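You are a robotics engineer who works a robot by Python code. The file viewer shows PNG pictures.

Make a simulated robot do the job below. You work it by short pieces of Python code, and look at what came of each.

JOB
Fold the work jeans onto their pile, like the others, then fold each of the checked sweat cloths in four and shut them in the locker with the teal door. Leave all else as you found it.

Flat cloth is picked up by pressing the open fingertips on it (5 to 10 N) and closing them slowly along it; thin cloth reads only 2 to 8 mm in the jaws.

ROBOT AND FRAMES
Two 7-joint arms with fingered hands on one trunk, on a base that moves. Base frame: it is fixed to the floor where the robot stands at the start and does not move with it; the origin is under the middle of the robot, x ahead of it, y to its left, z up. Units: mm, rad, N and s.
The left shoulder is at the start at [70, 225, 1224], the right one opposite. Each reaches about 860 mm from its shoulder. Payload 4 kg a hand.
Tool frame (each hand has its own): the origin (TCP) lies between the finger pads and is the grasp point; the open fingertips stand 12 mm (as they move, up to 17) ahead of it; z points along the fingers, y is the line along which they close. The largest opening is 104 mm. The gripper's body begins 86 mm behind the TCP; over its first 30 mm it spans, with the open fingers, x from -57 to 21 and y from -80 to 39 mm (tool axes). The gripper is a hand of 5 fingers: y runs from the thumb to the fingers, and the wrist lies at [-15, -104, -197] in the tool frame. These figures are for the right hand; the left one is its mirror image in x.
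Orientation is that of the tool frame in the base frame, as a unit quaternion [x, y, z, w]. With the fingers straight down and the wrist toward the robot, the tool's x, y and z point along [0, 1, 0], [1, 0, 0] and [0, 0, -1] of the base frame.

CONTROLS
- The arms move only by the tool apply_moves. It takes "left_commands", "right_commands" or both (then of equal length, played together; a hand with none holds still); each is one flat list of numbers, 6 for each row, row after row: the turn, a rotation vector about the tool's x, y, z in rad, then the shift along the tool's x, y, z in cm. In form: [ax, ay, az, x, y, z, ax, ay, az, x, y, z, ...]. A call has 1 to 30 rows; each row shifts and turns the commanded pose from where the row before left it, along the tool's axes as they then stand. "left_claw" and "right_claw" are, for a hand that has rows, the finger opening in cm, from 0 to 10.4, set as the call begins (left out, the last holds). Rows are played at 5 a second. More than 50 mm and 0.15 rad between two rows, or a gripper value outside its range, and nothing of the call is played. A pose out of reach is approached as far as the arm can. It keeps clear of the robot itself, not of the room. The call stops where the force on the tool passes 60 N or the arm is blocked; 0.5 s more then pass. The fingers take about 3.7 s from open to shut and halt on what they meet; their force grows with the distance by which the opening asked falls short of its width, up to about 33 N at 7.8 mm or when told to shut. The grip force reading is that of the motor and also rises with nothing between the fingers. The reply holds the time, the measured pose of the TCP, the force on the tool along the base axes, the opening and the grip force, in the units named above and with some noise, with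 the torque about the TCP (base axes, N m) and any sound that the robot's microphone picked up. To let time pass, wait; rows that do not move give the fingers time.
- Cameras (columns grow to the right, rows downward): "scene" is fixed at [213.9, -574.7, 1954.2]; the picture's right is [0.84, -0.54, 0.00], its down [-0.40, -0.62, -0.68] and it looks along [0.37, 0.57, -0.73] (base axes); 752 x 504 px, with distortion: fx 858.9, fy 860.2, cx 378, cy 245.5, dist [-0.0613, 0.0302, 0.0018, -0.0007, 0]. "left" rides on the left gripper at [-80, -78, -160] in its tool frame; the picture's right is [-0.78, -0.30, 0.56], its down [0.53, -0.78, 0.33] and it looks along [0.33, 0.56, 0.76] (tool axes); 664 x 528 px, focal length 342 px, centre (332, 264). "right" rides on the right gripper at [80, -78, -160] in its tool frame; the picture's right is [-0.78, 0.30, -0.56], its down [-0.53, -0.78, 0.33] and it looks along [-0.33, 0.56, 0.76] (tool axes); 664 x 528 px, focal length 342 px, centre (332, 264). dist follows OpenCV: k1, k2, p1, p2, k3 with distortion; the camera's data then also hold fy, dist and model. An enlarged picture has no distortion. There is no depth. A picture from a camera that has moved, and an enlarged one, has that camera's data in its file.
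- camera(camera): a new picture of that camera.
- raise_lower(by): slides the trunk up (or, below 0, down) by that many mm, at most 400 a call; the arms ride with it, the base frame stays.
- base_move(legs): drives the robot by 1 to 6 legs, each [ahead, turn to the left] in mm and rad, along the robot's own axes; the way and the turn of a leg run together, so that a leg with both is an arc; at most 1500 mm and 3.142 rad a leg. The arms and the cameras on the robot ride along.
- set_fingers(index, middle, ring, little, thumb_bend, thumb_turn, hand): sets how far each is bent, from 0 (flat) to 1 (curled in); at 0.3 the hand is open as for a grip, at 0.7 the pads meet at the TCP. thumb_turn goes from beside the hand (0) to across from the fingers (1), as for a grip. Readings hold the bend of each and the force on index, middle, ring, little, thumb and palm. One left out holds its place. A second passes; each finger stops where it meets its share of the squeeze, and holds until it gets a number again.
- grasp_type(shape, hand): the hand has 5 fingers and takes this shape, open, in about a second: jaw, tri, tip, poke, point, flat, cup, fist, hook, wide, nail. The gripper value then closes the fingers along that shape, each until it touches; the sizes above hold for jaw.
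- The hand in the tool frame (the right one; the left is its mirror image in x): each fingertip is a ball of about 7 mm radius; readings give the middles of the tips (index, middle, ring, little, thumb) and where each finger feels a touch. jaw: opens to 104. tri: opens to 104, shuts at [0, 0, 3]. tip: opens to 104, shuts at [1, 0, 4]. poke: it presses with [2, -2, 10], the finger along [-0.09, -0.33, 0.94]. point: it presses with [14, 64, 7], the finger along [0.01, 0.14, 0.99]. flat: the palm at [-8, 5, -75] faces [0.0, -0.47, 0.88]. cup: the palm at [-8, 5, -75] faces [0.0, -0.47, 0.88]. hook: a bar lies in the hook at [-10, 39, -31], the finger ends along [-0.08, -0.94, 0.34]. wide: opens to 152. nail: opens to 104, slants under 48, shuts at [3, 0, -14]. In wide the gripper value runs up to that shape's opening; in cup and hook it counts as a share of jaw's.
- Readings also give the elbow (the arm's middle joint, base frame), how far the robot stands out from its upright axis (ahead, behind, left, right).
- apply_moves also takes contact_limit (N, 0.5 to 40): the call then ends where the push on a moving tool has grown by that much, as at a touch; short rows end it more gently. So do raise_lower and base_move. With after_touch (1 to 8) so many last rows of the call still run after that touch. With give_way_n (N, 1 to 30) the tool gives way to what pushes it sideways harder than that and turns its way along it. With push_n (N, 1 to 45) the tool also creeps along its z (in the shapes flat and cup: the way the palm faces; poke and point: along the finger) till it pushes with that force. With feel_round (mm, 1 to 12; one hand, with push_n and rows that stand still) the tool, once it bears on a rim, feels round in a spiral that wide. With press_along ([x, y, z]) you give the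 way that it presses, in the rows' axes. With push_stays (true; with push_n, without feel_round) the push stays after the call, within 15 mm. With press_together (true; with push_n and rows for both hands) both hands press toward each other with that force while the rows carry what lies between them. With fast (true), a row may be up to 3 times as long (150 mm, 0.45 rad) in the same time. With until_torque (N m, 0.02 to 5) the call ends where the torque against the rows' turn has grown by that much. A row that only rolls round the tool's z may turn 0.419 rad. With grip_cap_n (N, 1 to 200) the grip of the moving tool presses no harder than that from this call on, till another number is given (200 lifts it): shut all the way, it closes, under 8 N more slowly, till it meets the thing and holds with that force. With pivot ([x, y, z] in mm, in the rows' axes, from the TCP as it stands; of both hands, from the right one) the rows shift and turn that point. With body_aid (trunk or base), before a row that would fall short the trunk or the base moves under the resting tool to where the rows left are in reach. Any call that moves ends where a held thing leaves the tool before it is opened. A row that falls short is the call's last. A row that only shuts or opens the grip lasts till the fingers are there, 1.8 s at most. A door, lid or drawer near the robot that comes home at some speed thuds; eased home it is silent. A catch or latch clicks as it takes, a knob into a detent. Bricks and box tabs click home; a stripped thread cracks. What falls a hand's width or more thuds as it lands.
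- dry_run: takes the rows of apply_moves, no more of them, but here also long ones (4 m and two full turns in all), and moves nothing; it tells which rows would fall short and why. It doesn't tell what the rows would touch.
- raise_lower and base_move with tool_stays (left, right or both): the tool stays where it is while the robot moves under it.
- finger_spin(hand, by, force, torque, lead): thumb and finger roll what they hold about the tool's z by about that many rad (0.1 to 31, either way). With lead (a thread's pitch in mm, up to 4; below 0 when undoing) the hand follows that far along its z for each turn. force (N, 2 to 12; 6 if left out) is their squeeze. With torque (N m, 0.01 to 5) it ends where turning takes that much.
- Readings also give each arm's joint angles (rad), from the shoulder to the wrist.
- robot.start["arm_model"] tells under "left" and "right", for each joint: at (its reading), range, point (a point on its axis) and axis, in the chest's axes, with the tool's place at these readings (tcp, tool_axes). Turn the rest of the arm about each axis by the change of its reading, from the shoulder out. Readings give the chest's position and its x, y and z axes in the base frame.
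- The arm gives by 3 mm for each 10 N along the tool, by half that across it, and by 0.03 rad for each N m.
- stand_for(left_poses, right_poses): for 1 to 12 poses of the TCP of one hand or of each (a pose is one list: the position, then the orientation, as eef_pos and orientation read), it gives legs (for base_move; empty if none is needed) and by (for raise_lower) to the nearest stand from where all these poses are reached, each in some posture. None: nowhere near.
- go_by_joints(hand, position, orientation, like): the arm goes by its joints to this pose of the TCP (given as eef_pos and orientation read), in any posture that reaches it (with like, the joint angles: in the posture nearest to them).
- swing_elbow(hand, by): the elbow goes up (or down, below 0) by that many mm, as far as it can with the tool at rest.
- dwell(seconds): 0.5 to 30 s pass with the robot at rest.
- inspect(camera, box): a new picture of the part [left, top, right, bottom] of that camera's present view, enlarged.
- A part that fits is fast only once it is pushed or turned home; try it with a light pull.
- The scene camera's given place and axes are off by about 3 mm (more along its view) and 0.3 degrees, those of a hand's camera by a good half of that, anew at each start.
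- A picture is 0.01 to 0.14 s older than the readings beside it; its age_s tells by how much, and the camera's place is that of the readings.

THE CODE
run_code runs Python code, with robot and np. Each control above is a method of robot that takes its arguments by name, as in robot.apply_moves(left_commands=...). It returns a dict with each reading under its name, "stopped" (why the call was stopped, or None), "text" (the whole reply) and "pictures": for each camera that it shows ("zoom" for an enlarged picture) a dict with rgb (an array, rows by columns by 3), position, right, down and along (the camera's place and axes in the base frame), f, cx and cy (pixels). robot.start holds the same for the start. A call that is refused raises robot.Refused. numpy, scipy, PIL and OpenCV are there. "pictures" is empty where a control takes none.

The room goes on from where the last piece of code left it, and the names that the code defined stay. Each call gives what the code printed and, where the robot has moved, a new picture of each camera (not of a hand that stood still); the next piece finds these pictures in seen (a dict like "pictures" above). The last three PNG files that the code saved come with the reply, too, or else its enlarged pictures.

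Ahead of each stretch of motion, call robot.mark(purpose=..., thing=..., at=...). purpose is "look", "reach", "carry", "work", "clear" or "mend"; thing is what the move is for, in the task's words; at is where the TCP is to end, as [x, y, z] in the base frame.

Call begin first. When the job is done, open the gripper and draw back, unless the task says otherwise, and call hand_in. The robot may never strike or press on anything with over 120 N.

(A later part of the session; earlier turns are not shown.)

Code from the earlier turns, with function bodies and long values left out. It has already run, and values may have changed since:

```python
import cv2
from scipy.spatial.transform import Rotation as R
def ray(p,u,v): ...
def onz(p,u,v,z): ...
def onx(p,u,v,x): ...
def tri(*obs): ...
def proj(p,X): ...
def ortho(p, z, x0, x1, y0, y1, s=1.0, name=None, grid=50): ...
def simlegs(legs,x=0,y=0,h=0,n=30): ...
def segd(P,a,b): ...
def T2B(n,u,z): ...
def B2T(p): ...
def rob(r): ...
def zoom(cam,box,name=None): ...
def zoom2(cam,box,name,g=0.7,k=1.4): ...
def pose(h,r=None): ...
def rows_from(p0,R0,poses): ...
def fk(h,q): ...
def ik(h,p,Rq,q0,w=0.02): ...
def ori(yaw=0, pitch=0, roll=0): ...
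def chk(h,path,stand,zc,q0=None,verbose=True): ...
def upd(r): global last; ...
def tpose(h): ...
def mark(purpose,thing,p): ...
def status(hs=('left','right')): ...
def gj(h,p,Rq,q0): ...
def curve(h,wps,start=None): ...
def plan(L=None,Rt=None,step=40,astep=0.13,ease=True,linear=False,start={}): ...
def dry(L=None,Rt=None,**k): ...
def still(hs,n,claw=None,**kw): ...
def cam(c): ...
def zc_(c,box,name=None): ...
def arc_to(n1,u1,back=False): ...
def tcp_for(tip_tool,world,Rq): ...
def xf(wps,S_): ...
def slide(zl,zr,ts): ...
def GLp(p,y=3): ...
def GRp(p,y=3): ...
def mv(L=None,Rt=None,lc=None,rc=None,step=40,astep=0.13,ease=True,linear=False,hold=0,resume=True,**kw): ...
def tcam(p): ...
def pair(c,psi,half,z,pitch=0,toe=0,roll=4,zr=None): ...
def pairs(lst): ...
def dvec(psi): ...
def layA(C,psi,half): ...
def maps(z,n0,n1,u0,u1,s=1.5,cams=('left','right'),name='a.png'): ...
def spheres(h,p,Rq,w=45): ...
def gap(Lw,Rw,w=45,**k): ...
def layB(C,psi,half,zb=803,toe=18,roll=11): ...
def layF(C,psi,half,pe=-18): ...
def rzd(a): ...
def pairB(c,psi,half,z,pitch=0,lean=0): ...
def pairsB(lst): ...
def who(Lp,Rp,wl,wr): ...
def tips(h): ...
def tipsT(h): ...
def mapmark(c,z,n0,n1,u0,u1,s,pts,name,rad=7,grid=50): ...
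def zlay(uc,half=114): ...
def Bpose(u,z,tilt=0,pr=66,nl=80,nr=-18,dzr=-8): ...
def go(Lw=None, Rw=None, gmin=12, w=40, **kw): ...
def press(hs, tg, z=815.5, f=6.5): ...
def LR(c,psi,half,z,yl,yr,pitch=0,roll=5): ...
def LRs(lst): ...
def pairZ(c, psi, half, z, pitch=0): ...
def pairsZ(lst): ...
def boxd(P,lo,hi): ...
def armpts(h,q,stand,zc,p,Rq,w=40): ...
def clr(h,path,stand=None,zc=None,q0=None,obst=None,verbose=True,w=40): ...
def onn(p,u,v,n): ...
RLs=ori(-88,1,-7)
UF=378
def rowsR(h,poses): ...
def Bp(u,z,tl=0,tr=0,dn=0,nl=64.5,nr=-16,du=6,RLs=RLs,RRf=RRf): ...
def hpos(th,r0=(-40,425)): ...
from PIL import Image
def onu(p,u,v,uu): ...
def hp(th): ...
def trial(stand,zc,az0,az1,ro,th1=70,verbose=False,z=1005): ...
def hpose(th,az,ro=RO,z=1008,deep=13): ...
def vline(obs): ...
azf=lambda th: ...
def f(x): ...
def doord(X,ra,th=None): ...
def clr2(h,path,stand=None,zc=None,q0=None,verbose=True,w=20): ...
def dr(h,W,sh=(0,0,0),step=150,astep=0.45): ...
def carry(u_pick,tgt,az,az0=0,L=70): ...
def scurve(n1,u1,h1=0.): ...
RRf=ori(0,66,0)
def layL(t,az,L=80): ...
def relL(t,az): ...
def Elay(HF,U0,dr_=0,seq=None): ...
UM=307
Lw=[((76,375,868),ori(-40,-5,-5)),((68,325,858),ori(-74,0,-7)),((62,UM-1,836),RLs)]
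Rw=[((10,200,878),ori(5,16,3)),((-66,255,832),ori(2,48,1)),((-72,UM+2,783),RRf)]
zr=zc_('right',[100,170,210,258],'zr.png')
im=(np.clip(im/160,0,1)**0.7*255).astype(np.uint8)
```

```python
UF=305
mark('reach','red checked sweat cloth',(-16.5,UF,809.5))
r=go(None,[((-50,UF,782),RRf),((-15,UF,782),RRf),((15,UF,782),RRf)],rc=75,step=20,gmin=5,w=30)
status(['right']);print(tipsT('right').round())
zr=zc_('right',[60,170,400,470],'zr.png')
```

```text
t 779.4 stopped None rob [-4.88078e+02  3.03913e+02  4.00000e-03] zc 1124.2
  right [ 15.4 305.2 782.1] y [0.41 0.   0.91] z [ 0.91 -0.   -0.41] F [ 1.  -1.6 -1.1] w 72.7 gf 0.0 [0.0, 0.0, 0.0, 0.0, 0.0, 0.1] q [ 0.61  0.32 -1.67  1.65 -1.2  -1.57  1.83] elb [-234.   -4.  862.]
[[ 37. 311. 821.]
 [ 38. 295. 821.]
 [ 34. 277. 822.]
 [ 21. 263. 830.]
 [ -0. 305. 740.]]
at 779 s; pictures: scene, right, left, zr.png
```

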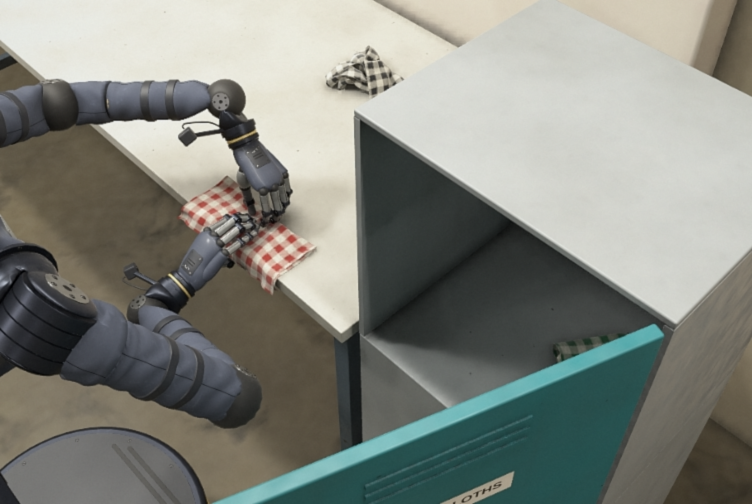

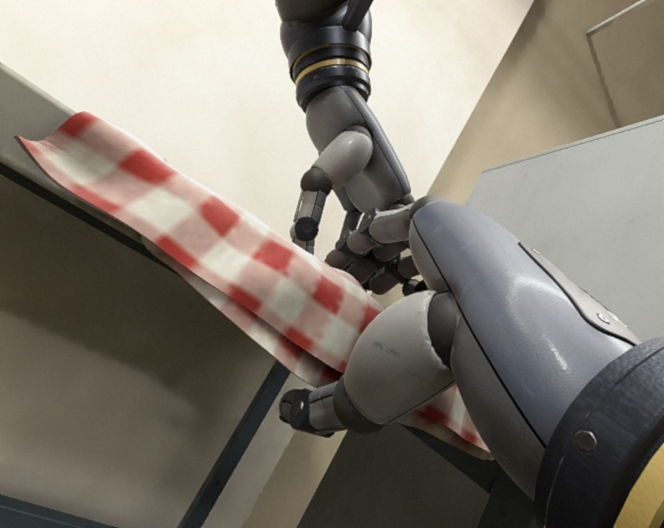

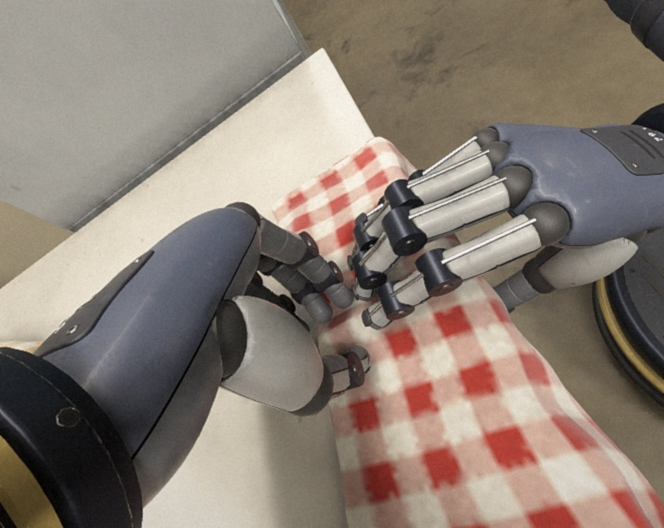

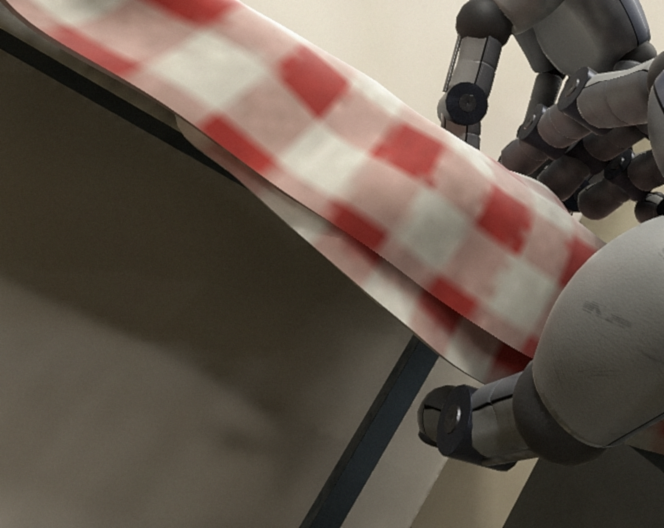

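```python
TP=[(-1,747),(-3,754),(-8,760),(-16,766),(-22,773),(-25,780),(-26,786),(-26.5,791),(-26,795),(-23,797.5),(-20,798.5),(-18,799.5),(-17,801),(-17,801),(-17,801),(-17,801)]
def underpath(UF,k0=44):
    out=[]
    for i,(tn,tz) in enumerate(TP):
        k=max(7.5,k0-2.8*(i+1));out.append(((tn+0.407*k-2.7,UF,tz+0.914*k+1.2),RRf))
    return out
r=upd(robot.apply_moves(right_commands=rowsR('right',underpath(UF)),right_claw=0))
status(['right']);print(tipsT('right').round())
zr=zc_('right',[60,170,400,470],'zr.png')
```

```text
t 783.1 stopped None rob [-4.88078e+02  3.03913e+02  4.00000e-03] zc 1124.3
  right [-17.8 304.9 809.9] y [ 0.4  -0.    0.92] z [ 0.92  0.   -0.4 ] F [-1.1 -0.5  0.7] w 0.0 gf 33.2 [0.0, 0.0, 0.0, 0.0, 0.0, 0.0] q [ 0.59  0.35 -1.69  1.8  -1.24 -1.64  1.73] elb [-240.  -13.  861.]
[[-13. 309. 811.]
 [-13. 293. 809.]
 [-17. 278. 809.]
 [-12. 262. 853.]
 [-19. 304. 798.]]
at 783 s; pictures: scene, right, zr.png
```

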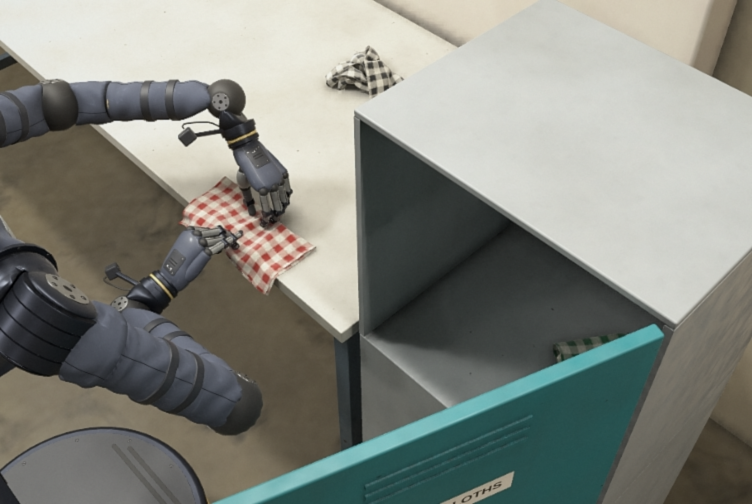

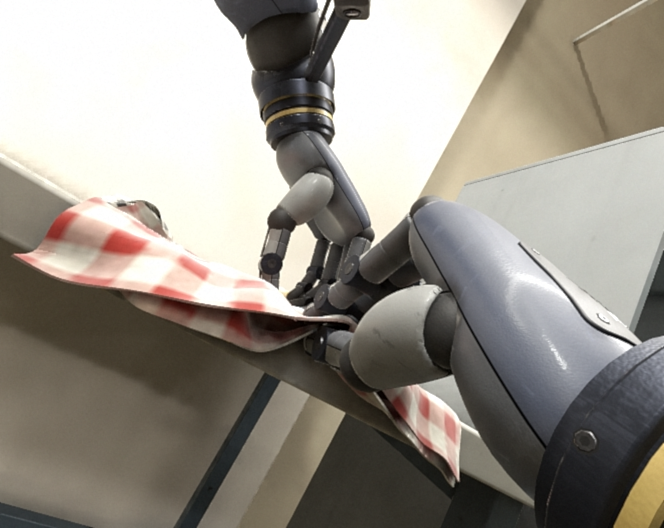

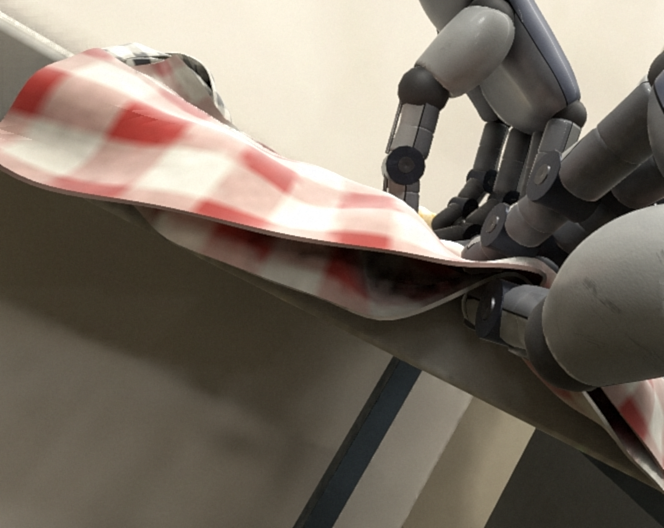

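```python
r=still(['left'],8,claw=0,push_n=6.5);status(['left'])
def Bq(u,z,tl=0,tr=0,dn=0): return Bp(u,z,tl,tr,dn,nl=62,nr=-17,du=0)
seq=[Bq(UM-2,850,5,7,2),Bq(UM-20,910,18,25,6),Bq(UM-47,964,28,38,8)]
mark('work','red checked sweat cloth',(72,UM+114,834))
r=go([s[0] for s in seq],[s[1] for s in seq],step=22,gmin=5,w=2);status()
zs=zc_('scene',[190,130,350,290],'zs.png')
```

```text
t 785.6 stopped None rob [-4.87980e+02  3.03894e+02  4.00000e-03] zc 1124.3
  left [ 60.9 305.7 812.4] y [ 0.03 -1.    0.02] z [-0.12 -0.02 -0.99] F [ 1.7 -1.4  7.5] w 5.6 gf 33.0 [0.0, 0.0, 0.0, 0.0, 0.0, 0.1] q [ 1.13  0.35 -1.21  1.25  1.67 -1.2  -0.78] elb [-130.  628.  997.]
t 788.0 stopped None rob [-4.88078e+02  3.03913e+02  4.00000e-03] zc 1123.6
  left [ 70.8 261.  960.3] y [ 0.04 -0.88  0.48] z [-0.12 -0.48 -0.87] F [-0.7 -2.   0.8] w 0.9 gf 32.7 [0.1, 0.1, 0.1, 0.0, 0.0, 0.2] q [ 1.12  0.36 -0.92  1.31  1.94 -1.16 -0.85] elb [-130.  631.  997.]
  right [ -7.  260.7 956.7] y [0.41 0.56 0.72] z [ 0.91 -0.25 -0.33] F [ 1.8 -1.1 -1.8] w 0.0 gf 32.9 [0.0, 0.1, 0.0, 0.1, 0.0, 0.1] q [ 0.9   0.53 -1.63  2.3  -0.88 -1.61  0.8 ] elb [-185.  -67.  939.]
at 788 s; pictures: scene, right, left, zs.png
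```

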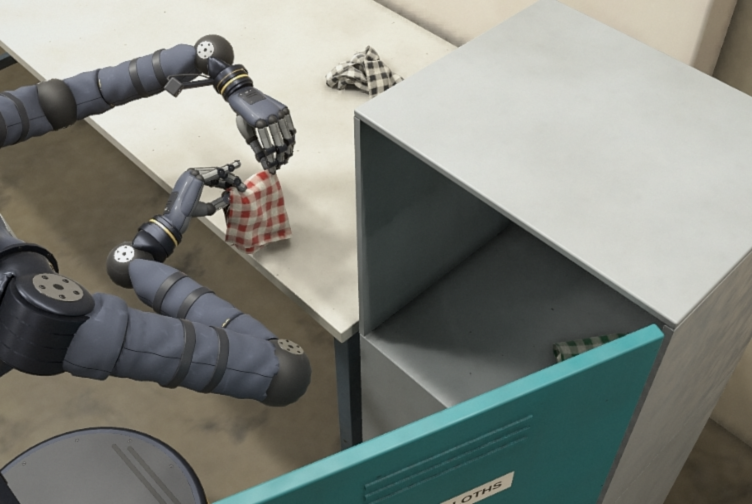

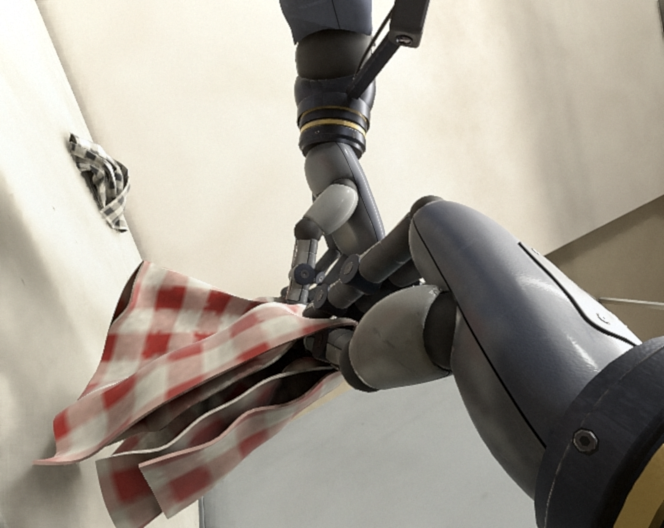

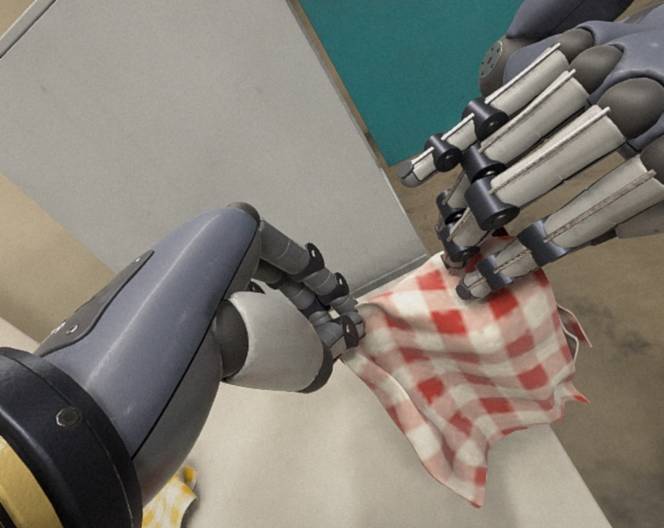

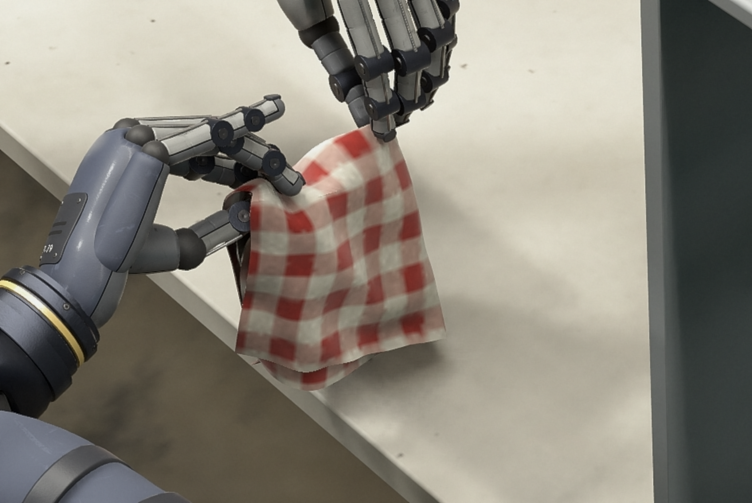

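```python
zr=zc_('right',[20,300,340,528],'zr.png')
im=np.array(Image.open('zr.png')).astype(float);im=(np.clip(im/220,0,1)**0.65*255).astype(np.uint8);Image.fromarray(im).save('zr.png')
zl=zc_('left',[440,270,620,520],'zl.png')
```

```text
at 793 s; pictures: zr.png, zl.png
```

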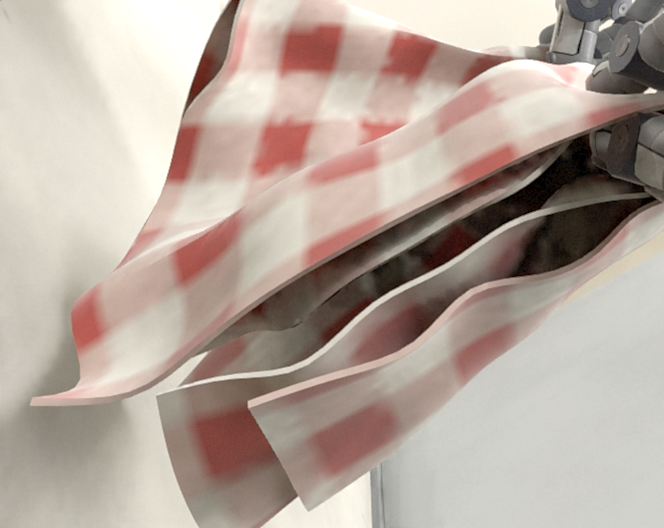

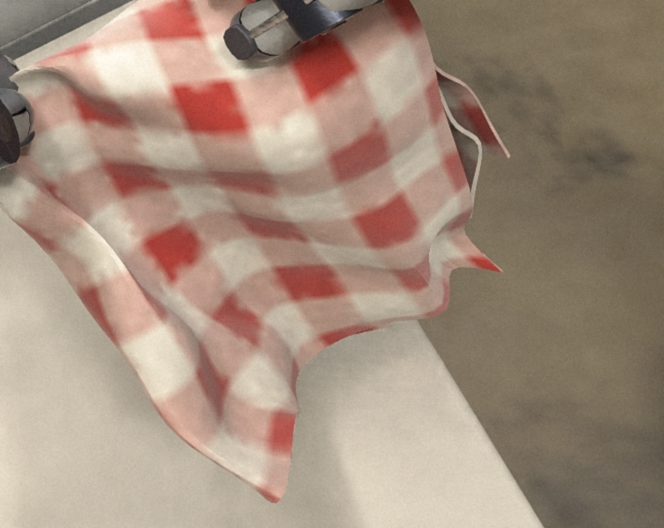

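```python
def Blay(UM,dn=0):
    return [Bq(UM-44,938,28,38,8+dn),Bq(UM-20,925,28,38,8+dn),Bq(UM+20,910,29,40,8+dn),Bq(UM+60,878,30,42,9+dn),Bq(UM+94,850,30,44,9+dn),Bq(UM+114,834,30,45,10+dn)]
seq=Blay(UM)
r=go([s[0] for s in seq],[s[1] for s in seq],step=15,gmin=3,w=2);status()
zs=zc_('scene',[170,130,330,270],'zs.png')
```

```text
t 800.9 stopped None rob [-4.87980e+02  3.03894e+02  4.00000e-03] zc 1123.9
  left [ 71.7 420.6 832.6] y [ 0.04 -0.86  0.51] z [-0.12 -0.52 -0.85] F [ 1.1 -1.2  1. ] w 0.9 gf 32.9 [0.1, 0.1, 0.1, 0.1, 0.0, 0.0] q [ 0.87  0.57 -0.82  1.14  2.1  -1.34 -1.32] elb [-191.  698.  951.]
  right [ -6.4 419.9 827.1] y [0.4  0.65 0.65] z [ 0.92 -0.29 -0.28] F [ 2.1 -1.6 -0.7] w 0.0 gf 33.0 [0.0, 0.0, 0.0, 0.0, 0.0, 0.0] q [ 0.74  0.02 -1.76  1.61 -1.01 -1.58  0.89] elb [-196.   93.  878.]
at 801 s; pictures: scene, right, left, zs.png
```

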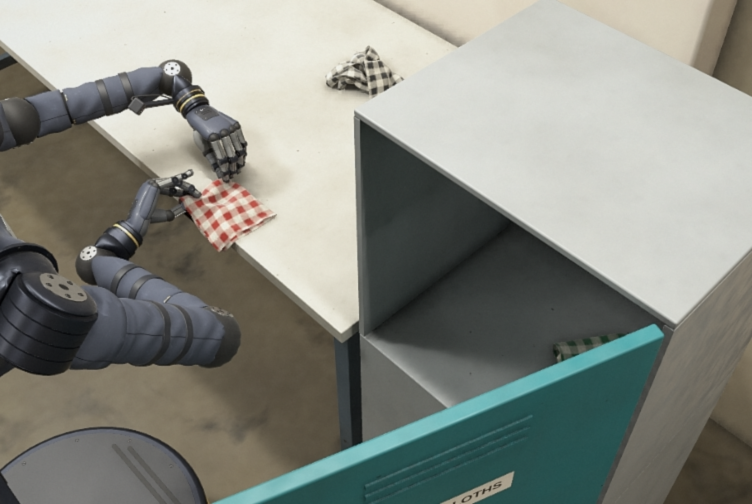

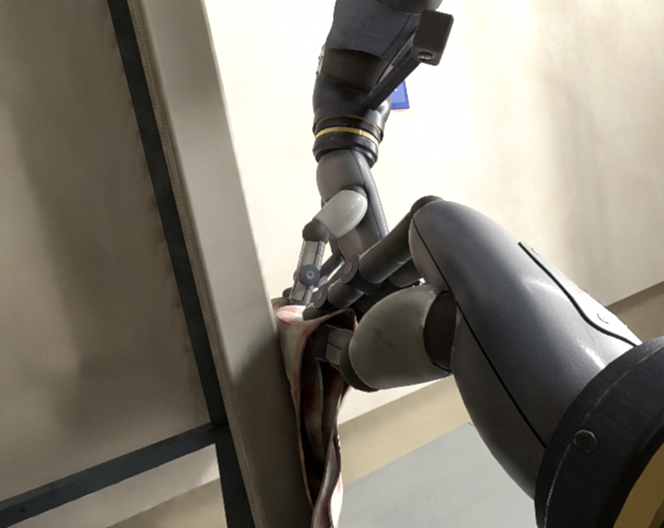

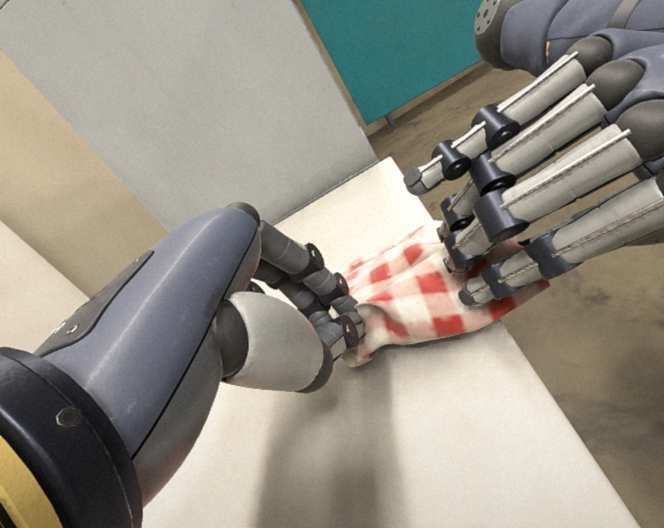

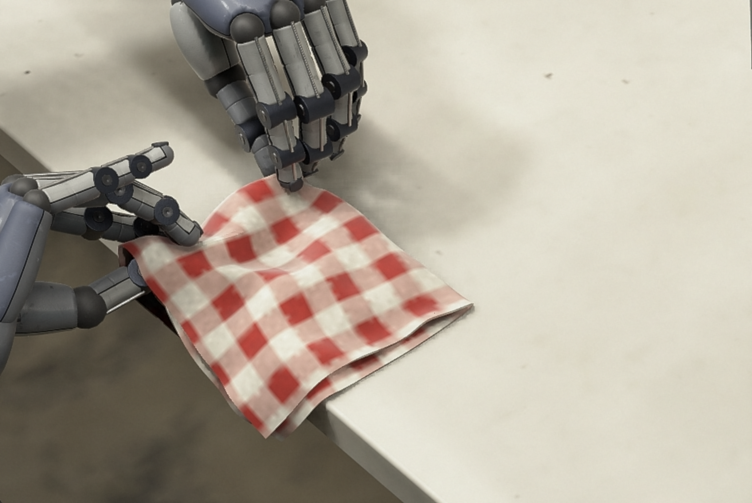

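```python
pr_,Rr_=tpose('right');pl_,Rl_=tpose('left')
mark('clear','red checked sweat cloth',(-70,pr_[1],pr_[2]))
path=[(pr_,Rr_)]*2+[(pr_+[-d,0,0],Rr_) for d in (4,12,24,38,52,63)]
r=upd(robot.apply_moves(right_commands=rowsR('right',path),right_claw=1.4))
r=still(['left'],4,claw=22)
mark('reach','red checked sweat cloth',(-72,362,786))
Lw=[(pl_+[0,10,22],Rl_),((80,480,900),ori(-70,15,-6)),((95,560,950),ori(-45,8,-5))]
Rw=[((-76,412,820),R.from_euler('x',-36,degrees=True)*RRf),((-80,385,800),R.from_euler('x',-16,degrees=True)*RRf),((-74,362,788),RRf)]
r=go(Lw,Rw,rc=62,step=26,gmin=5,w=25);status()
zs=zc_('scene',[170,150,310,270],'zs.png')
zr=zc_('right',[100,150,400,420],'zr.png')
maps(812,-70,130,260,470,s=3.6,cams=('scene','left'),name='m.png')
```

```text
t 808.1 stopped None rob [-4.87980e+02  3.03894e+02  4.00000e-03] zc 1124.0
  left [ 95.9 559.6 951.1] y [ 0.7  -0.7   0.13] z [ 0.03 -0.16 -0.99] F [ 0.7 -3.7 -1.2] w 23.6 gf 0.1 [0.1, 0.1, 0.0, 0.1, 0.0, 0.1] q [ 1.11  1.01 -0.91  1.64  1.64 -1.11 -0.29] elb [-245.  803. 1052.]
  right [-74.5 361.8 787.4] y [0.41 0.01 0.91] z [ 0.91 -0.   -0.41] F [ 0.2  0.5 -0.7] w 60.5 gf 0.0 [0.1, 0.0, 0.0, 0.0, 0.0, 0.0] q [ 0.44  0.18 -1.7   1.68 -1.36 -1.69  1.66] elb [-276.   41.  827.]
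at 808 s; pictures: scene, right, left, zs.png, zr.png, m.png
```

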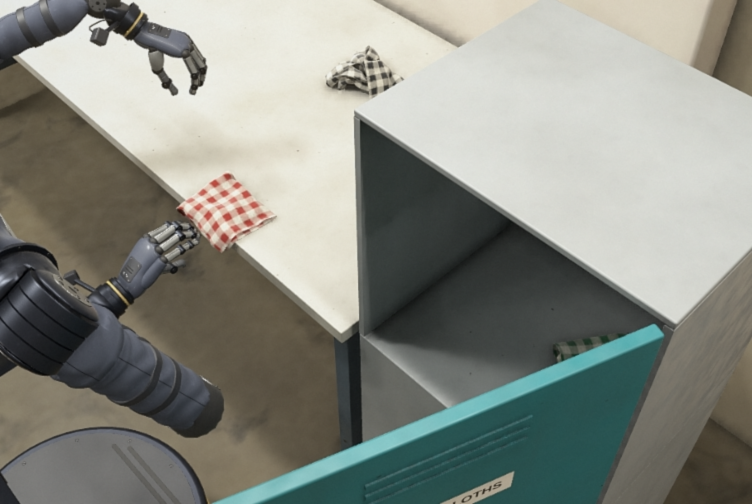

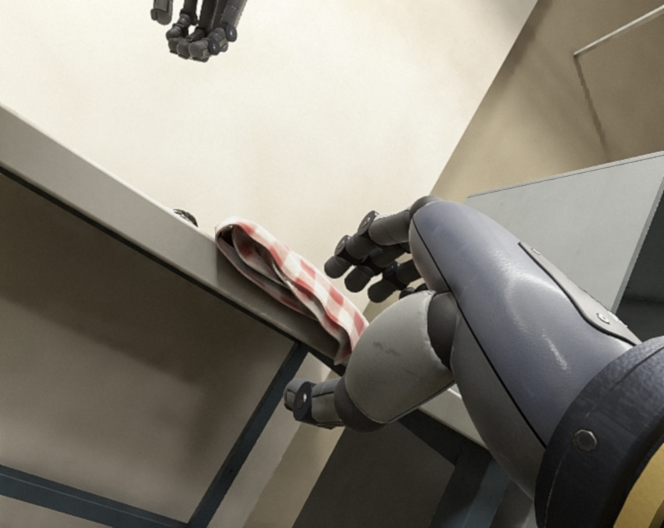

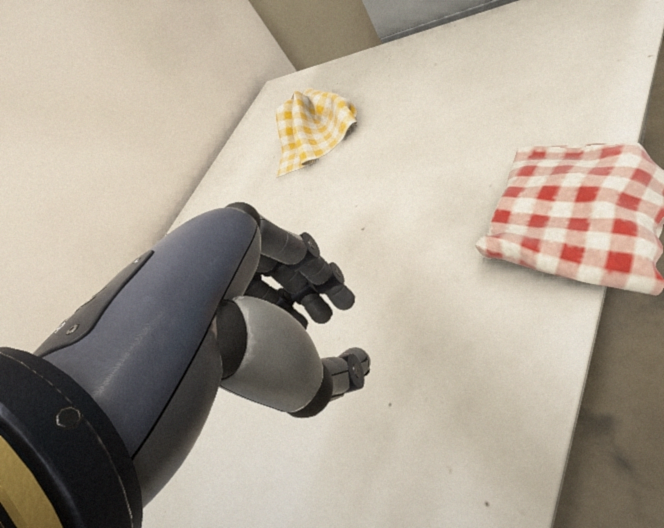

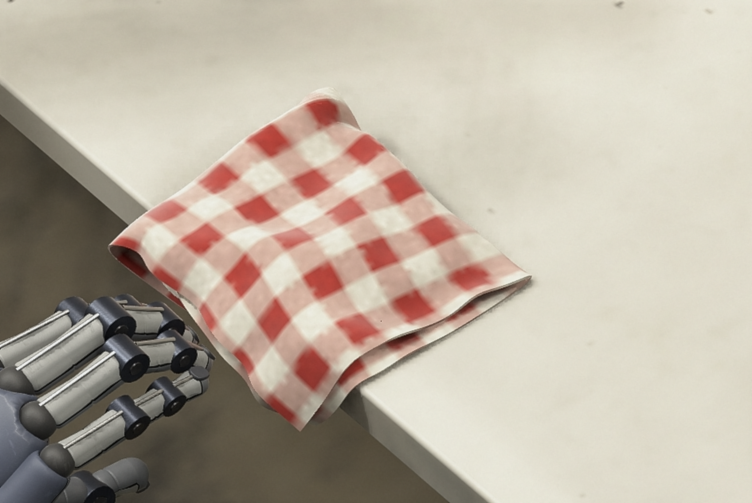

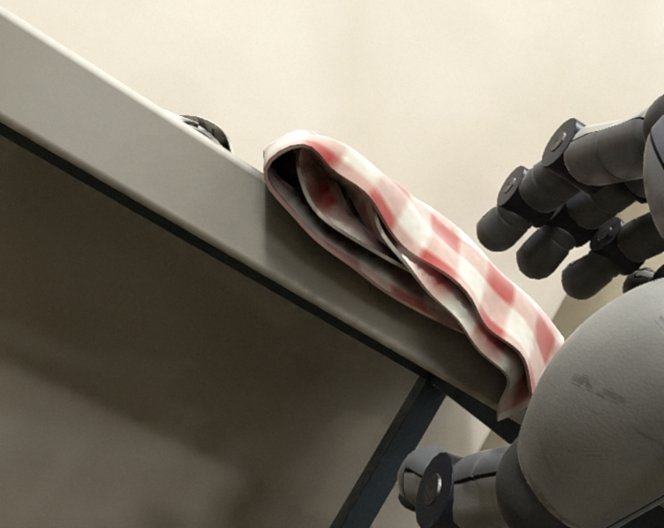

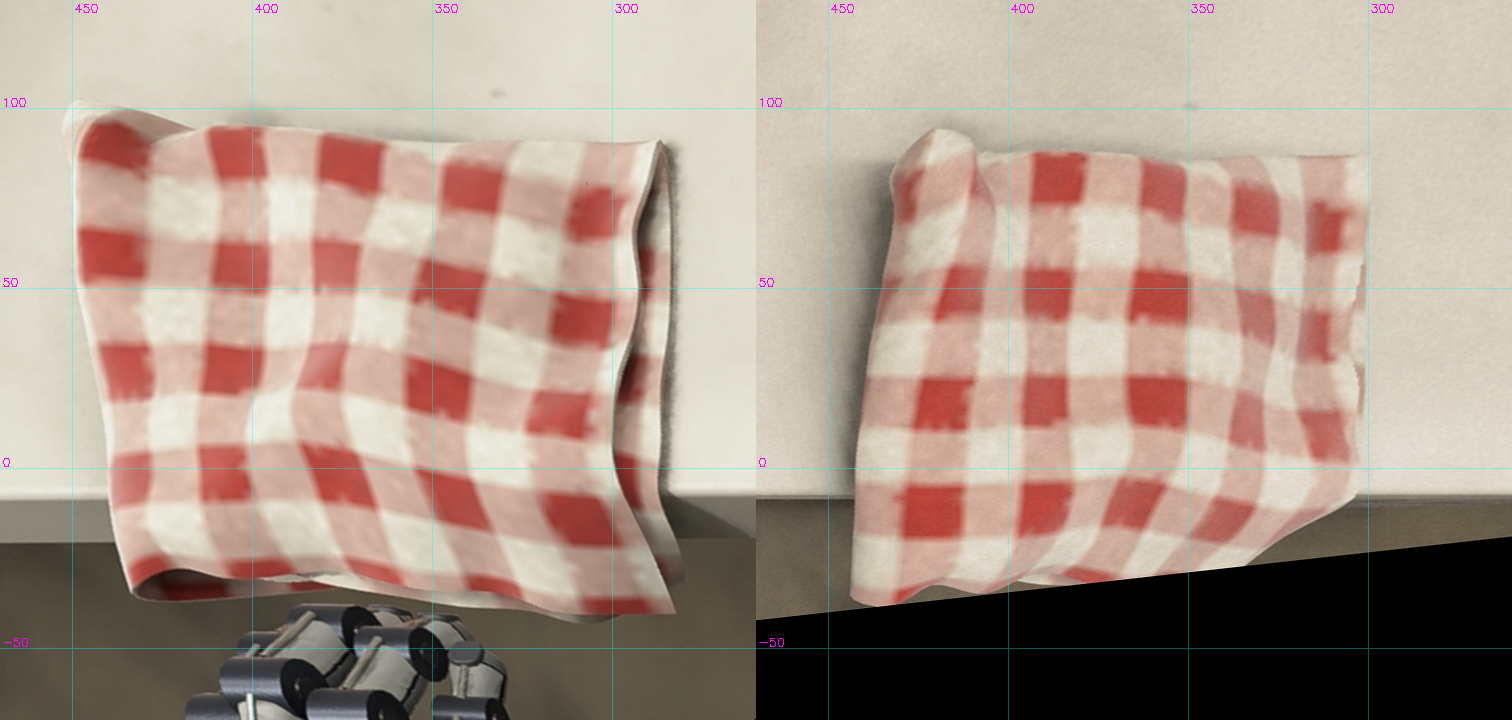

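```python
zr=zc_('right',[205,205,370,375],'zr.png')
im=np.array(Image.open('zr.png')).astype(float);im=(np.clip(im/230,0,1)**0.65*255).astype(np.uint8)
im=np.ascontiguousarray(im)
for u in range(320,441,20):
    for n,z,c in ((-8,803,(0,255,0)),(-25,795,(0,0,255))):
        x,y,_=proj(zr,[[n,u,z]])[0];cv2.circle(im,(int(x),int(y)),3,c,-1)
    cv2.putText(im,str(u),(int(x)-45,int(y)+30),0,0.5,(0,0,255),1)
Image.fromarray(im).save('zr.png')
zs=zc_('scene',[172,198,232,255],'zs.png')
```

```text
at 808 s; pictures: zr.png, zs.png
```

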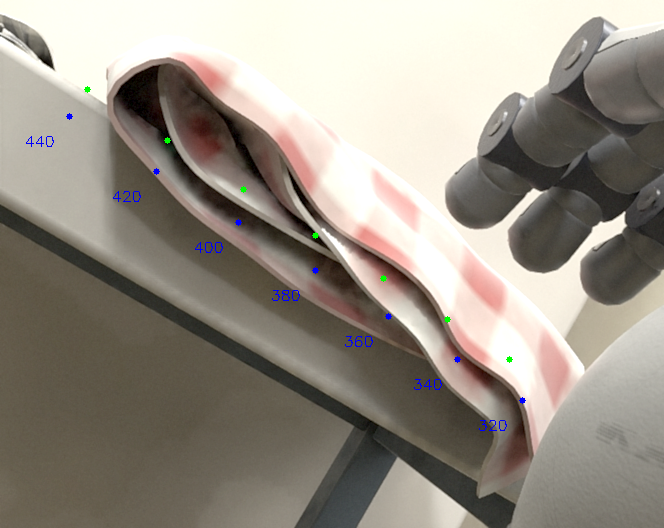

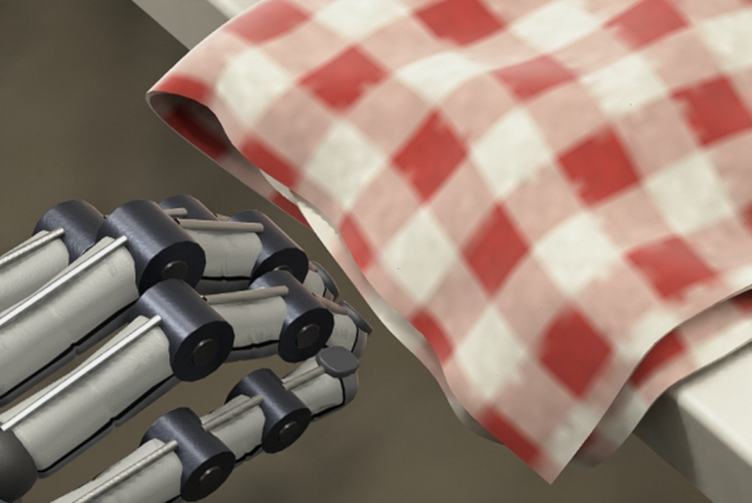

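```python
UG=379
mark('reach','red checked sweat cloth',(-17,UG,811))
r=go(None,[((-40,UG-2,794),RRf),((-6,UG,798),RRf)],step=22)
def grabpath(UG,k0=37.5,z0=762.5,tn=-17.6):
    out=[];N=int(np.ceil((k0-7.5)/2.8))
    for i in range(N+3):
        k=max(7.5,k0-2.8*(i+1));t=min(1,(k0-k)/(k0-7.5)*1.04)
        out.append(((tn+0.407*k-2.7,UG,z0+(802.5-z0)*t+0.914*k+1.2),RRf))
    return out
r=upd(robot.apply_moves(right_commands=rowsR('right',grabpath(UG)),right_claw=0))
status(['right']);print(tipsT('right').round())
zr=zc_('right',[180,200,440,440],'zr.png')
```

```text
t 812.7 stopped None rob [-4.88078e+02  3.03913e+02  4.00000e-03] zc 1124.2
  right [-18.9 379.1 811.5] y [0.4  0.   0.92] z [ 0.92 -0.   -0.4 ] F [ 1.8 -0.5  1. ] w 0.0 gf 33.0 [0.0, 0.0, 0.0, 0.0, 0.0, 0.1] q [ 0.53  0.13 -1.62  1.63 -1.27 -1.6   1.65] elb [-250.   57.  840.]
[[-13. 386. 815.]
 [-12. 367. 813.]
 [-18. 351. 811.]
 [-30. 336. 818.]
 [-20. 379. 800.]]
at 813 s; pictures: scene, right, zr.png
```

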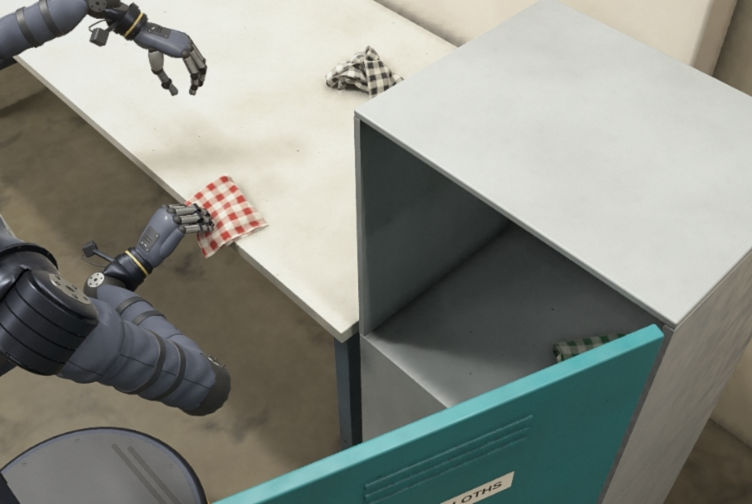

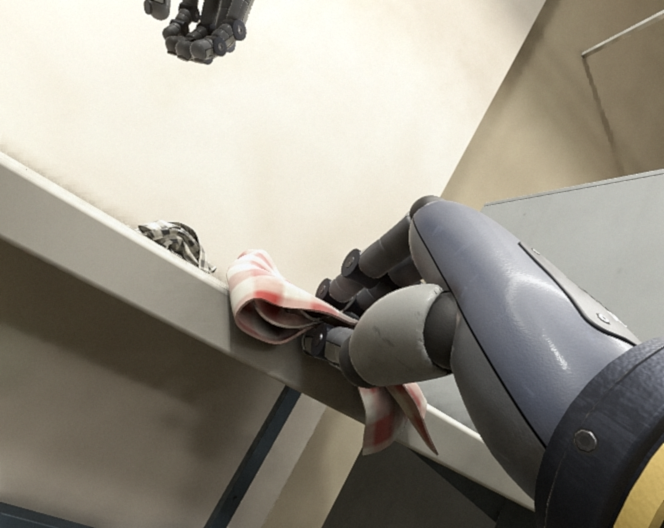

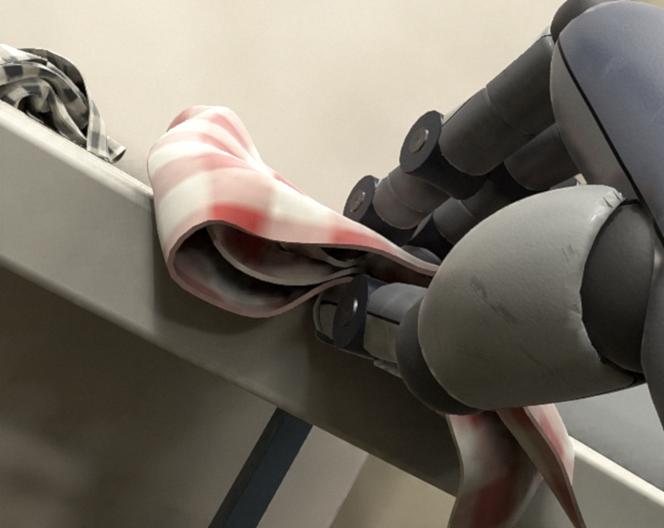

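```python
def carry2(up,t,az,L=80):
    d=np.array([np.cos(np.radians(az)),np.sin(np.radians(az))]);t=np.array(t,float);e=t+L*d
    A=[((-12,up,836),ori(0,67,0)),((5,up-5,872),ori(0,70,0)),((8,up-70,938),ori(-3,74,0)),((-42,140,942),ori(-10,76,0)),((-72,0,942),ori(-15,76,0)),((-50,-135,944),ori(-14,73,0))]
    if e[0]>200: A.append(((0.5*(e[0]-30),min(-190,0.5*(e[1]-190)),946),ori(az-2,68,0)))
    return A+[((*e,936),ori(az,62,0))]
TR=(222,-183);AZ=-6
A=carry2(UG,TR,AZ);B=layL(TR,AZ)
print(dr('right',A+B+relL(TR,AZ)[-1:],step=60,astep=0.3))
q,o=clr2('right',plan(None,A+B,step=75,astep=0.25,ease=False)['right'][1],w=2)
```

```text
(20, ['every row is in reach'])
[  5. 373. 877.] 0.0 0.0 [ 0.62  0.16 -1.57  1.74 -1.25 -1.58  1.55] elb [-225.   48.  857.] wall 194 floor 200 door 335 table 56
[  8. 329. 931.] 0.0 0.0 [ 0.67  0.27 -1.52  1.94 -1.24 -1.6   1.45] elb [-215.   12.  871.] wall 177 floor 188 door 324 table 103
[ -1. 261. 940.] 0.0 0.0 [ 0.65  0.45 -1.52  2.08 -1.28 -1.63  1.46] elb [-230.  -45.  882.] wall 190 floor 203 door 268 table 113
[-24. 194. 942.] 0.0 0.0 [ 0.61  0.64 -1.53  2.22 -1.33 -1.67  1.5 ] elb [-258. -101.  898.] wall 172 floor 228 door 206 table 122
[-45. 127. 942.] 0.0 0.0 [ 0.56  0.85 -1.55  2.32 -1.38 -1.71  1.59] elb [-292. -155.  928.] wall 124 floor 193 door 144 table 126
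[-64.  59. 942.] 0.0 0.0 [ 0.52  1.08 -1.56  2.39 -1.4  -1.74  1.74] elb [-329. -202.  974.] wall 91 floor 164 door 87 table 132
[-72. -11. 942.] 0.0 0.0 [ 0.51  1.31 -1.56  2.39 -1.37 -1.74  1.96] elb [-365. -234. 1032.] wall 76 floor 150 door 44 table 136
[-65. -82. 943.] 0.0 0.0 [ 0.52  1.52 -1.55  2.32 -1.29 -1.63  2.24] elb [-398. -249. 1094.] wall 80 floor 147 door 19 table 155
[ -40. -146.  944.] 0.0 0.0 [ 0.56  1.65 -1.5   2.18 -1.23 -1.45  2.48] elb [-418. -251. 1130.] wall 112 floor 137 door 10 table 185
[  25. -174.  945.] 0.0 0.0 [ 0.65  1.59 -1.41  2.   -1.18 -1.21  2.56] elb [-405. -251. 1115.] wall 116 floor 125 door 15 table 167
[  94. -188.  946.] 0.0 0.0 [ 0.75  1.46 -1.34  1.79 -1.16 -0.99  2.59] elb [-376. -247. 1087.] wall 84 floor 106 door 29 table 140
[ 165. -191.  946.] 0.0 0.0 [ 0.86  1.3  -1.31  1.56 -1.18 -0.78  2.6 ] elb [-333. -234. 1059.] wall 36 floor 95 door 56 table 133
[ 235. -191.  944.] 0.0 0.0 [ 0.97  1.11 -1.3   1.28 -1.24 -0.61  2.65] elb [-279. -208. 1037.] wall 31 floor 80 door 98 table 139
[ 301. -191.  934.] 0.0 0.0 [ 1.11  0.9  -1.38  0.92 -1.43 -0.47  2.89] elb [-218. -167. 1031.] wall 34 floor 83 door 158 table 141
[ 270. -188.  872.] 0.0 0.0 [ 1.06  0.97 -1.41  1.04 -1.21 -0.4   2.71] elb [-238. -181. 1028.] wall 31 floor 54 door 137 table 115
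[ 222. -183.  823.] 0.0 0.0 [ 1.18  1.08 -1.68  1.22 -0.74 -0.35  2.38] elb [-257. -202. 1056.] wall 27 floor 5 door 112 table 106
at 814 s; pictures: scene
```

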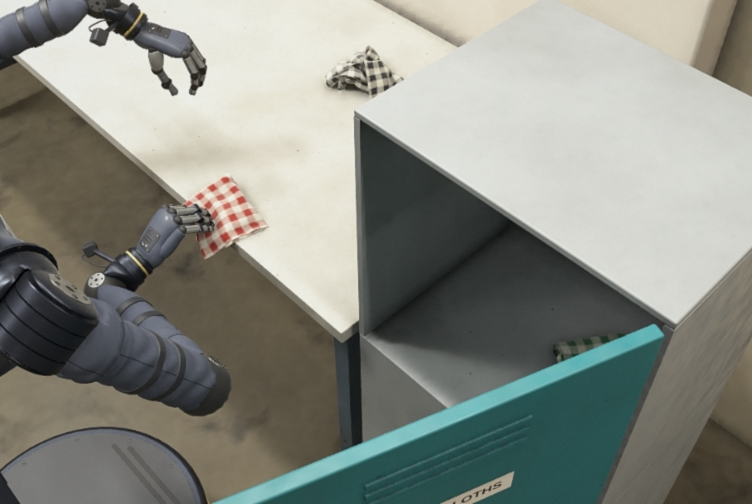

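```python
def carry2(up,t,az,L=80,a1=-30,z=932,uin=-118,p1=74):
    d=np.array([np.cos(np.radians(az)),np.sin(np.radians(az))]);t=np.array(t,float);e=t+L*d
    A=[((-12,up,836),ori(0,67,0)),((5,up-5,872),ori(0,70,0)),((8,up-70,934),ori(-4,74,0)),((-38,140,z+2),ori(a1*0.55,p1,0)),((-66,5,z),ori(a1,p1,0)),((-42,uin,z),ori(a1,p1-2,0))]
    if e[0]>200: A+=[((70,-172,z+4),ori(a1*0.6,69,0)),((180,-190,z+4),ori(az-2,66,0))]
    return A+[((*e,932),ori(az,62,0))]
for a1 in (-20,-30,-40):
  for p1 in (66,76,86):
    A=carry2(UG,TR,AZ,a1=a1,p1=p1)
    q,o=clr2('right',plan(None,A,step=50,astep=0.25,ease=False)['right'][1],w=2,verbose=False)
    print(a1,p1,o[:,0].max().round(1),o[:,1].min().round(2),o[:,2:].min(0).round())
```

```text
-20 66 0.0 0.04 [28. 76. 13. 35.]
-20 76 0.0 0.1 [28. 76. 19. 35.]
-20 86 0.0 0.09 [28. 76. 23. 35.]
-30 66 0.0 0.07 [28. 76. 21. 35.]
-30 76 0.0 0.06 [28. 76. 26. 35.]
-30 86 0.0 0.03 [28. 76. 30. 35.]
-40 66 0.1 0.03 [26. 76. 29. 35.]
-40 76 0.1 0.03 [26. 76. 33. 35.]
-40 86 0.1 0.03 [26. 76. 36. 35.]
at 814 s; pictures: none, as the robot has not moved
```

```python
def carry2(up,t,az,L=80,a1=-32,z=932,uin=-120,p1=77):
    d=np.array([np.cos(np.radians(az)),np.sin(np.radians(az))]);t=np.array(t,float);e=t+L*d
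    A=[((-12,up,836),ori(0,67,0)),((5,up-5,872),ori(0,70,0)),((8,up-70,934),ori(-4,74,0)),((-38,140,z+2),ori(a1*0.55,p1,0)),((-72,0,z),ori(a1,p1,0)),((-48,uin,z),ori(a1,p1-2,0))]
    if e[0]>200: A+=[((70,-175,z+4),ori(a1*0.6,69,0)),((180,-192,z+4),ori(az-2,66,0))]
    return A+[((*e,932),ori(az,62,0))]
A=carry2(UG,TR,AZ)
q,o=clr2('right',plan(None,A,step=50,astep=0.25,ease=False)['right'][1],w=2,verbose=False);print(o[:,0].max().round(1),o[:,1].min().round(2),o[:,2:].min(0).round())
mark('carry','red checked sweat cloth',(*TR,823))
r=go(None,A[:4],step=30);status(['right'])
zs=zc_('scene',[200,170,400,350],'zs.png')
```

```text
0.0 0.03 [30. 76. 26. 35.]
t 816.8 stopped None rob [-4.87980e+02  3.03894e+02  4.00000e-03] zc 1123.5
  right [-36.6 139.7 932.2] y [ 0.22 -0.07  0.97] z [ 0.93 -0.29 -0.23] F [ 3.2  0.2 -2.1] w 0.0 gf 32.6 [0.0, 0.0, 0.0, 0.0, 0.0, 0.0] q [ 0.44  0.7  -1.4   2.23 -1.45 -1.71  1.48] elb [-300. -116.  885.]
at 817 s; pictures: scene, right, zs.png
```

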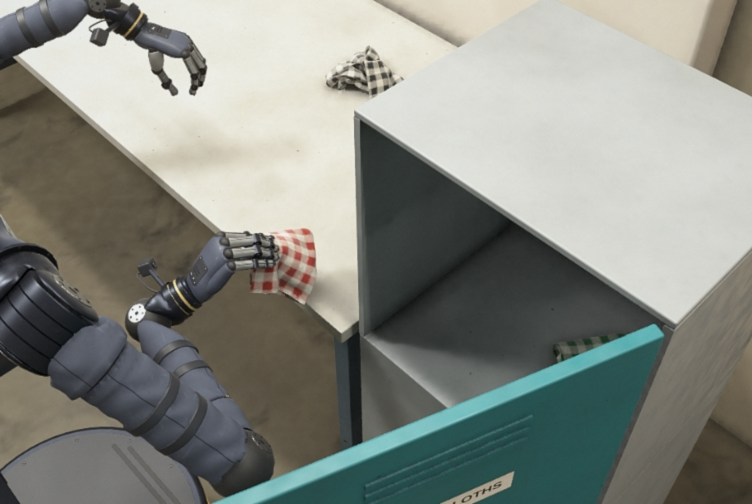

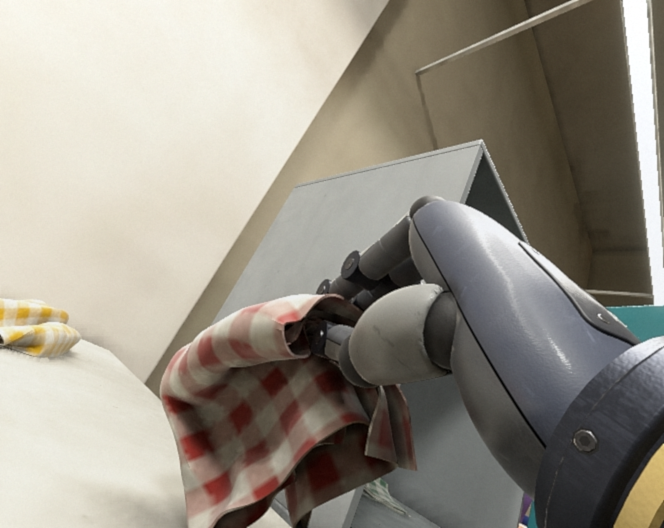

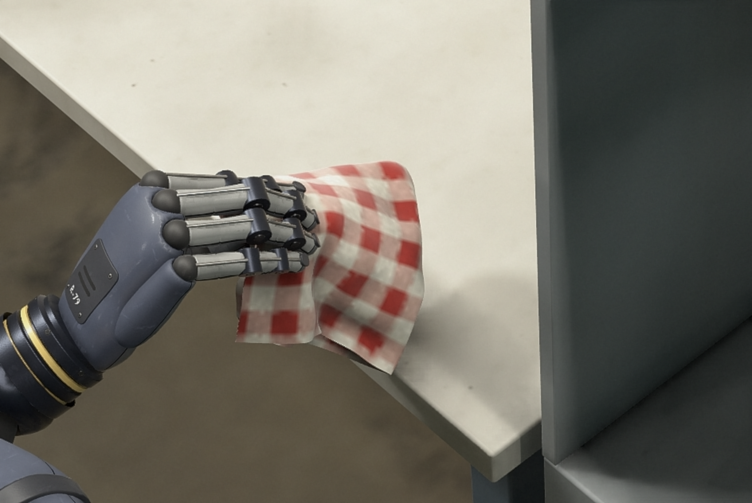

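```python
pr=cam('right')
print(tri((zs,402,168),(pr,165,380)))
for z in (840,860,880): print(onz(zs,393,373,z).round())
A2=[((-85,20,915),ori(-30,76,0)),((-90,-70,915),ori(-32,76,0)),((-45,-140,922),ori(-32,74,0))]+A[6:]
q,o=clr2('right',plan(None,A2,step=50,astep=0.25,ease=False)['right'][1],w=2)
print(dr('right',A2+B,step=60,astep=0.3))
```

```text
(array([ 70.3, 162. , 871.4]), [7.4, 7.4])
[-20.  70. 840.]
[-29.  57. 860.]
[-39.  44. 880.]
[-60.  99. 923.] 0.0 0.0 [ 0.38  0.78 -1.4   2.26 -1.49 -1.79  1.51] elb [-322. -139.  894.] wall 117 floor 171 door 149 table 114
[-78.  56. 917.] 0.0 0.0 [ 0.32  0.88 -1.39  2.29 -1.5  -1.87  1.55] elb [-341. -162.  911.] wall 106 floor 152 door 120 table 117
[-86.  10. 915.] 0.0 0.0 [ 0.29  0.99 -1.36  2.31 -1.46 -1.92  1.63] elb [-355. -186.  936.] wall 93 floor 141 door 93 table 120
[-89. -38. 915.] 0.0 0.0 [ 0.27  1.14 -1.34  2.31 -1.38 -1.93  1.78] elb [-371. -213.  976.] wall 92 floor 141 door 62 table 127
[-88. -85. 915.] 0.0 0.0 [ 0.26  1.28 -1.32  2.29 -1.29 -1.92  1.94] elb [-383. -232. 1017.] wall 102 floor 140 door 40 table 146
[ -63. -124.  919.] 0.0 0.0 [ 0.29  1.38 -1.27  2.24 -1.15 -1.82  2.08] elb [-387. -241. 1048.] wall 107 floor 127 door 30 table 152
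[ -24. -151.  925.] 0.0 0.0 [ 0.35  1.44 -1.22  2.16 -1.05 -1.65  2.17] elb [-388. -245. 1067.] wall 104 floor 114 door 26 table 144
[  20. -164.  932.] 0.0 0.0 [ 0.42  1.46 -1.17  2.06 -1.   -1.43  2.25] elb [-386. -246. 1075.] wall 94 floor 112 door 26 table 129
[  67. -174.  936.] 0.0 0.0 [ 0.49  1.43 -1.13  1.94 -0.99 -1.2   2.31] elb [-378. -245. 1071.] wall 80 floor 100 door 30 table 119
[ 113. -184.  936.] 0.0 0.0 [ 0.57  1.37 -1.1   1.77 -1.04 -0.99  2.39] elb [-363. -240. 1058.] wall 48 floor 94 door 39 table 115
[ 160. -191.  936.] 0.0 0.0 [ 0.66  1.28 -1.09  1.58 -1.14 -0.78  2.5 ] elb [-340. -232. 1041.] wall 31 floor 87 door 55 table 123
[ 207. -192.  936.] 0.0 0.0 [ 0.77  1.16 -1.09  1.39 -1.24 -0.62  2.58] elb [-307. -216. 1024.] wall 30 floor 76 door 81 table 131
[ 254. -192.  934.] 0.0 0.0 [ 0.88  1.03 -1.11  1.18 -1.34 -0.5   2.66] elb [-268. -194. 1013.] wall 32 floor 76 door 115 table 135
[ 302. -191.  932.] 0.0 0.0 [ 1.03  0.88 -1.2   0.91 -1.55 -0.42  2.89] elb [-221. -163. 1014.] wall 34 floor 80 door 160 table 139
(14, ['every row is in reach'])
at 817 s; pictures: scene
```

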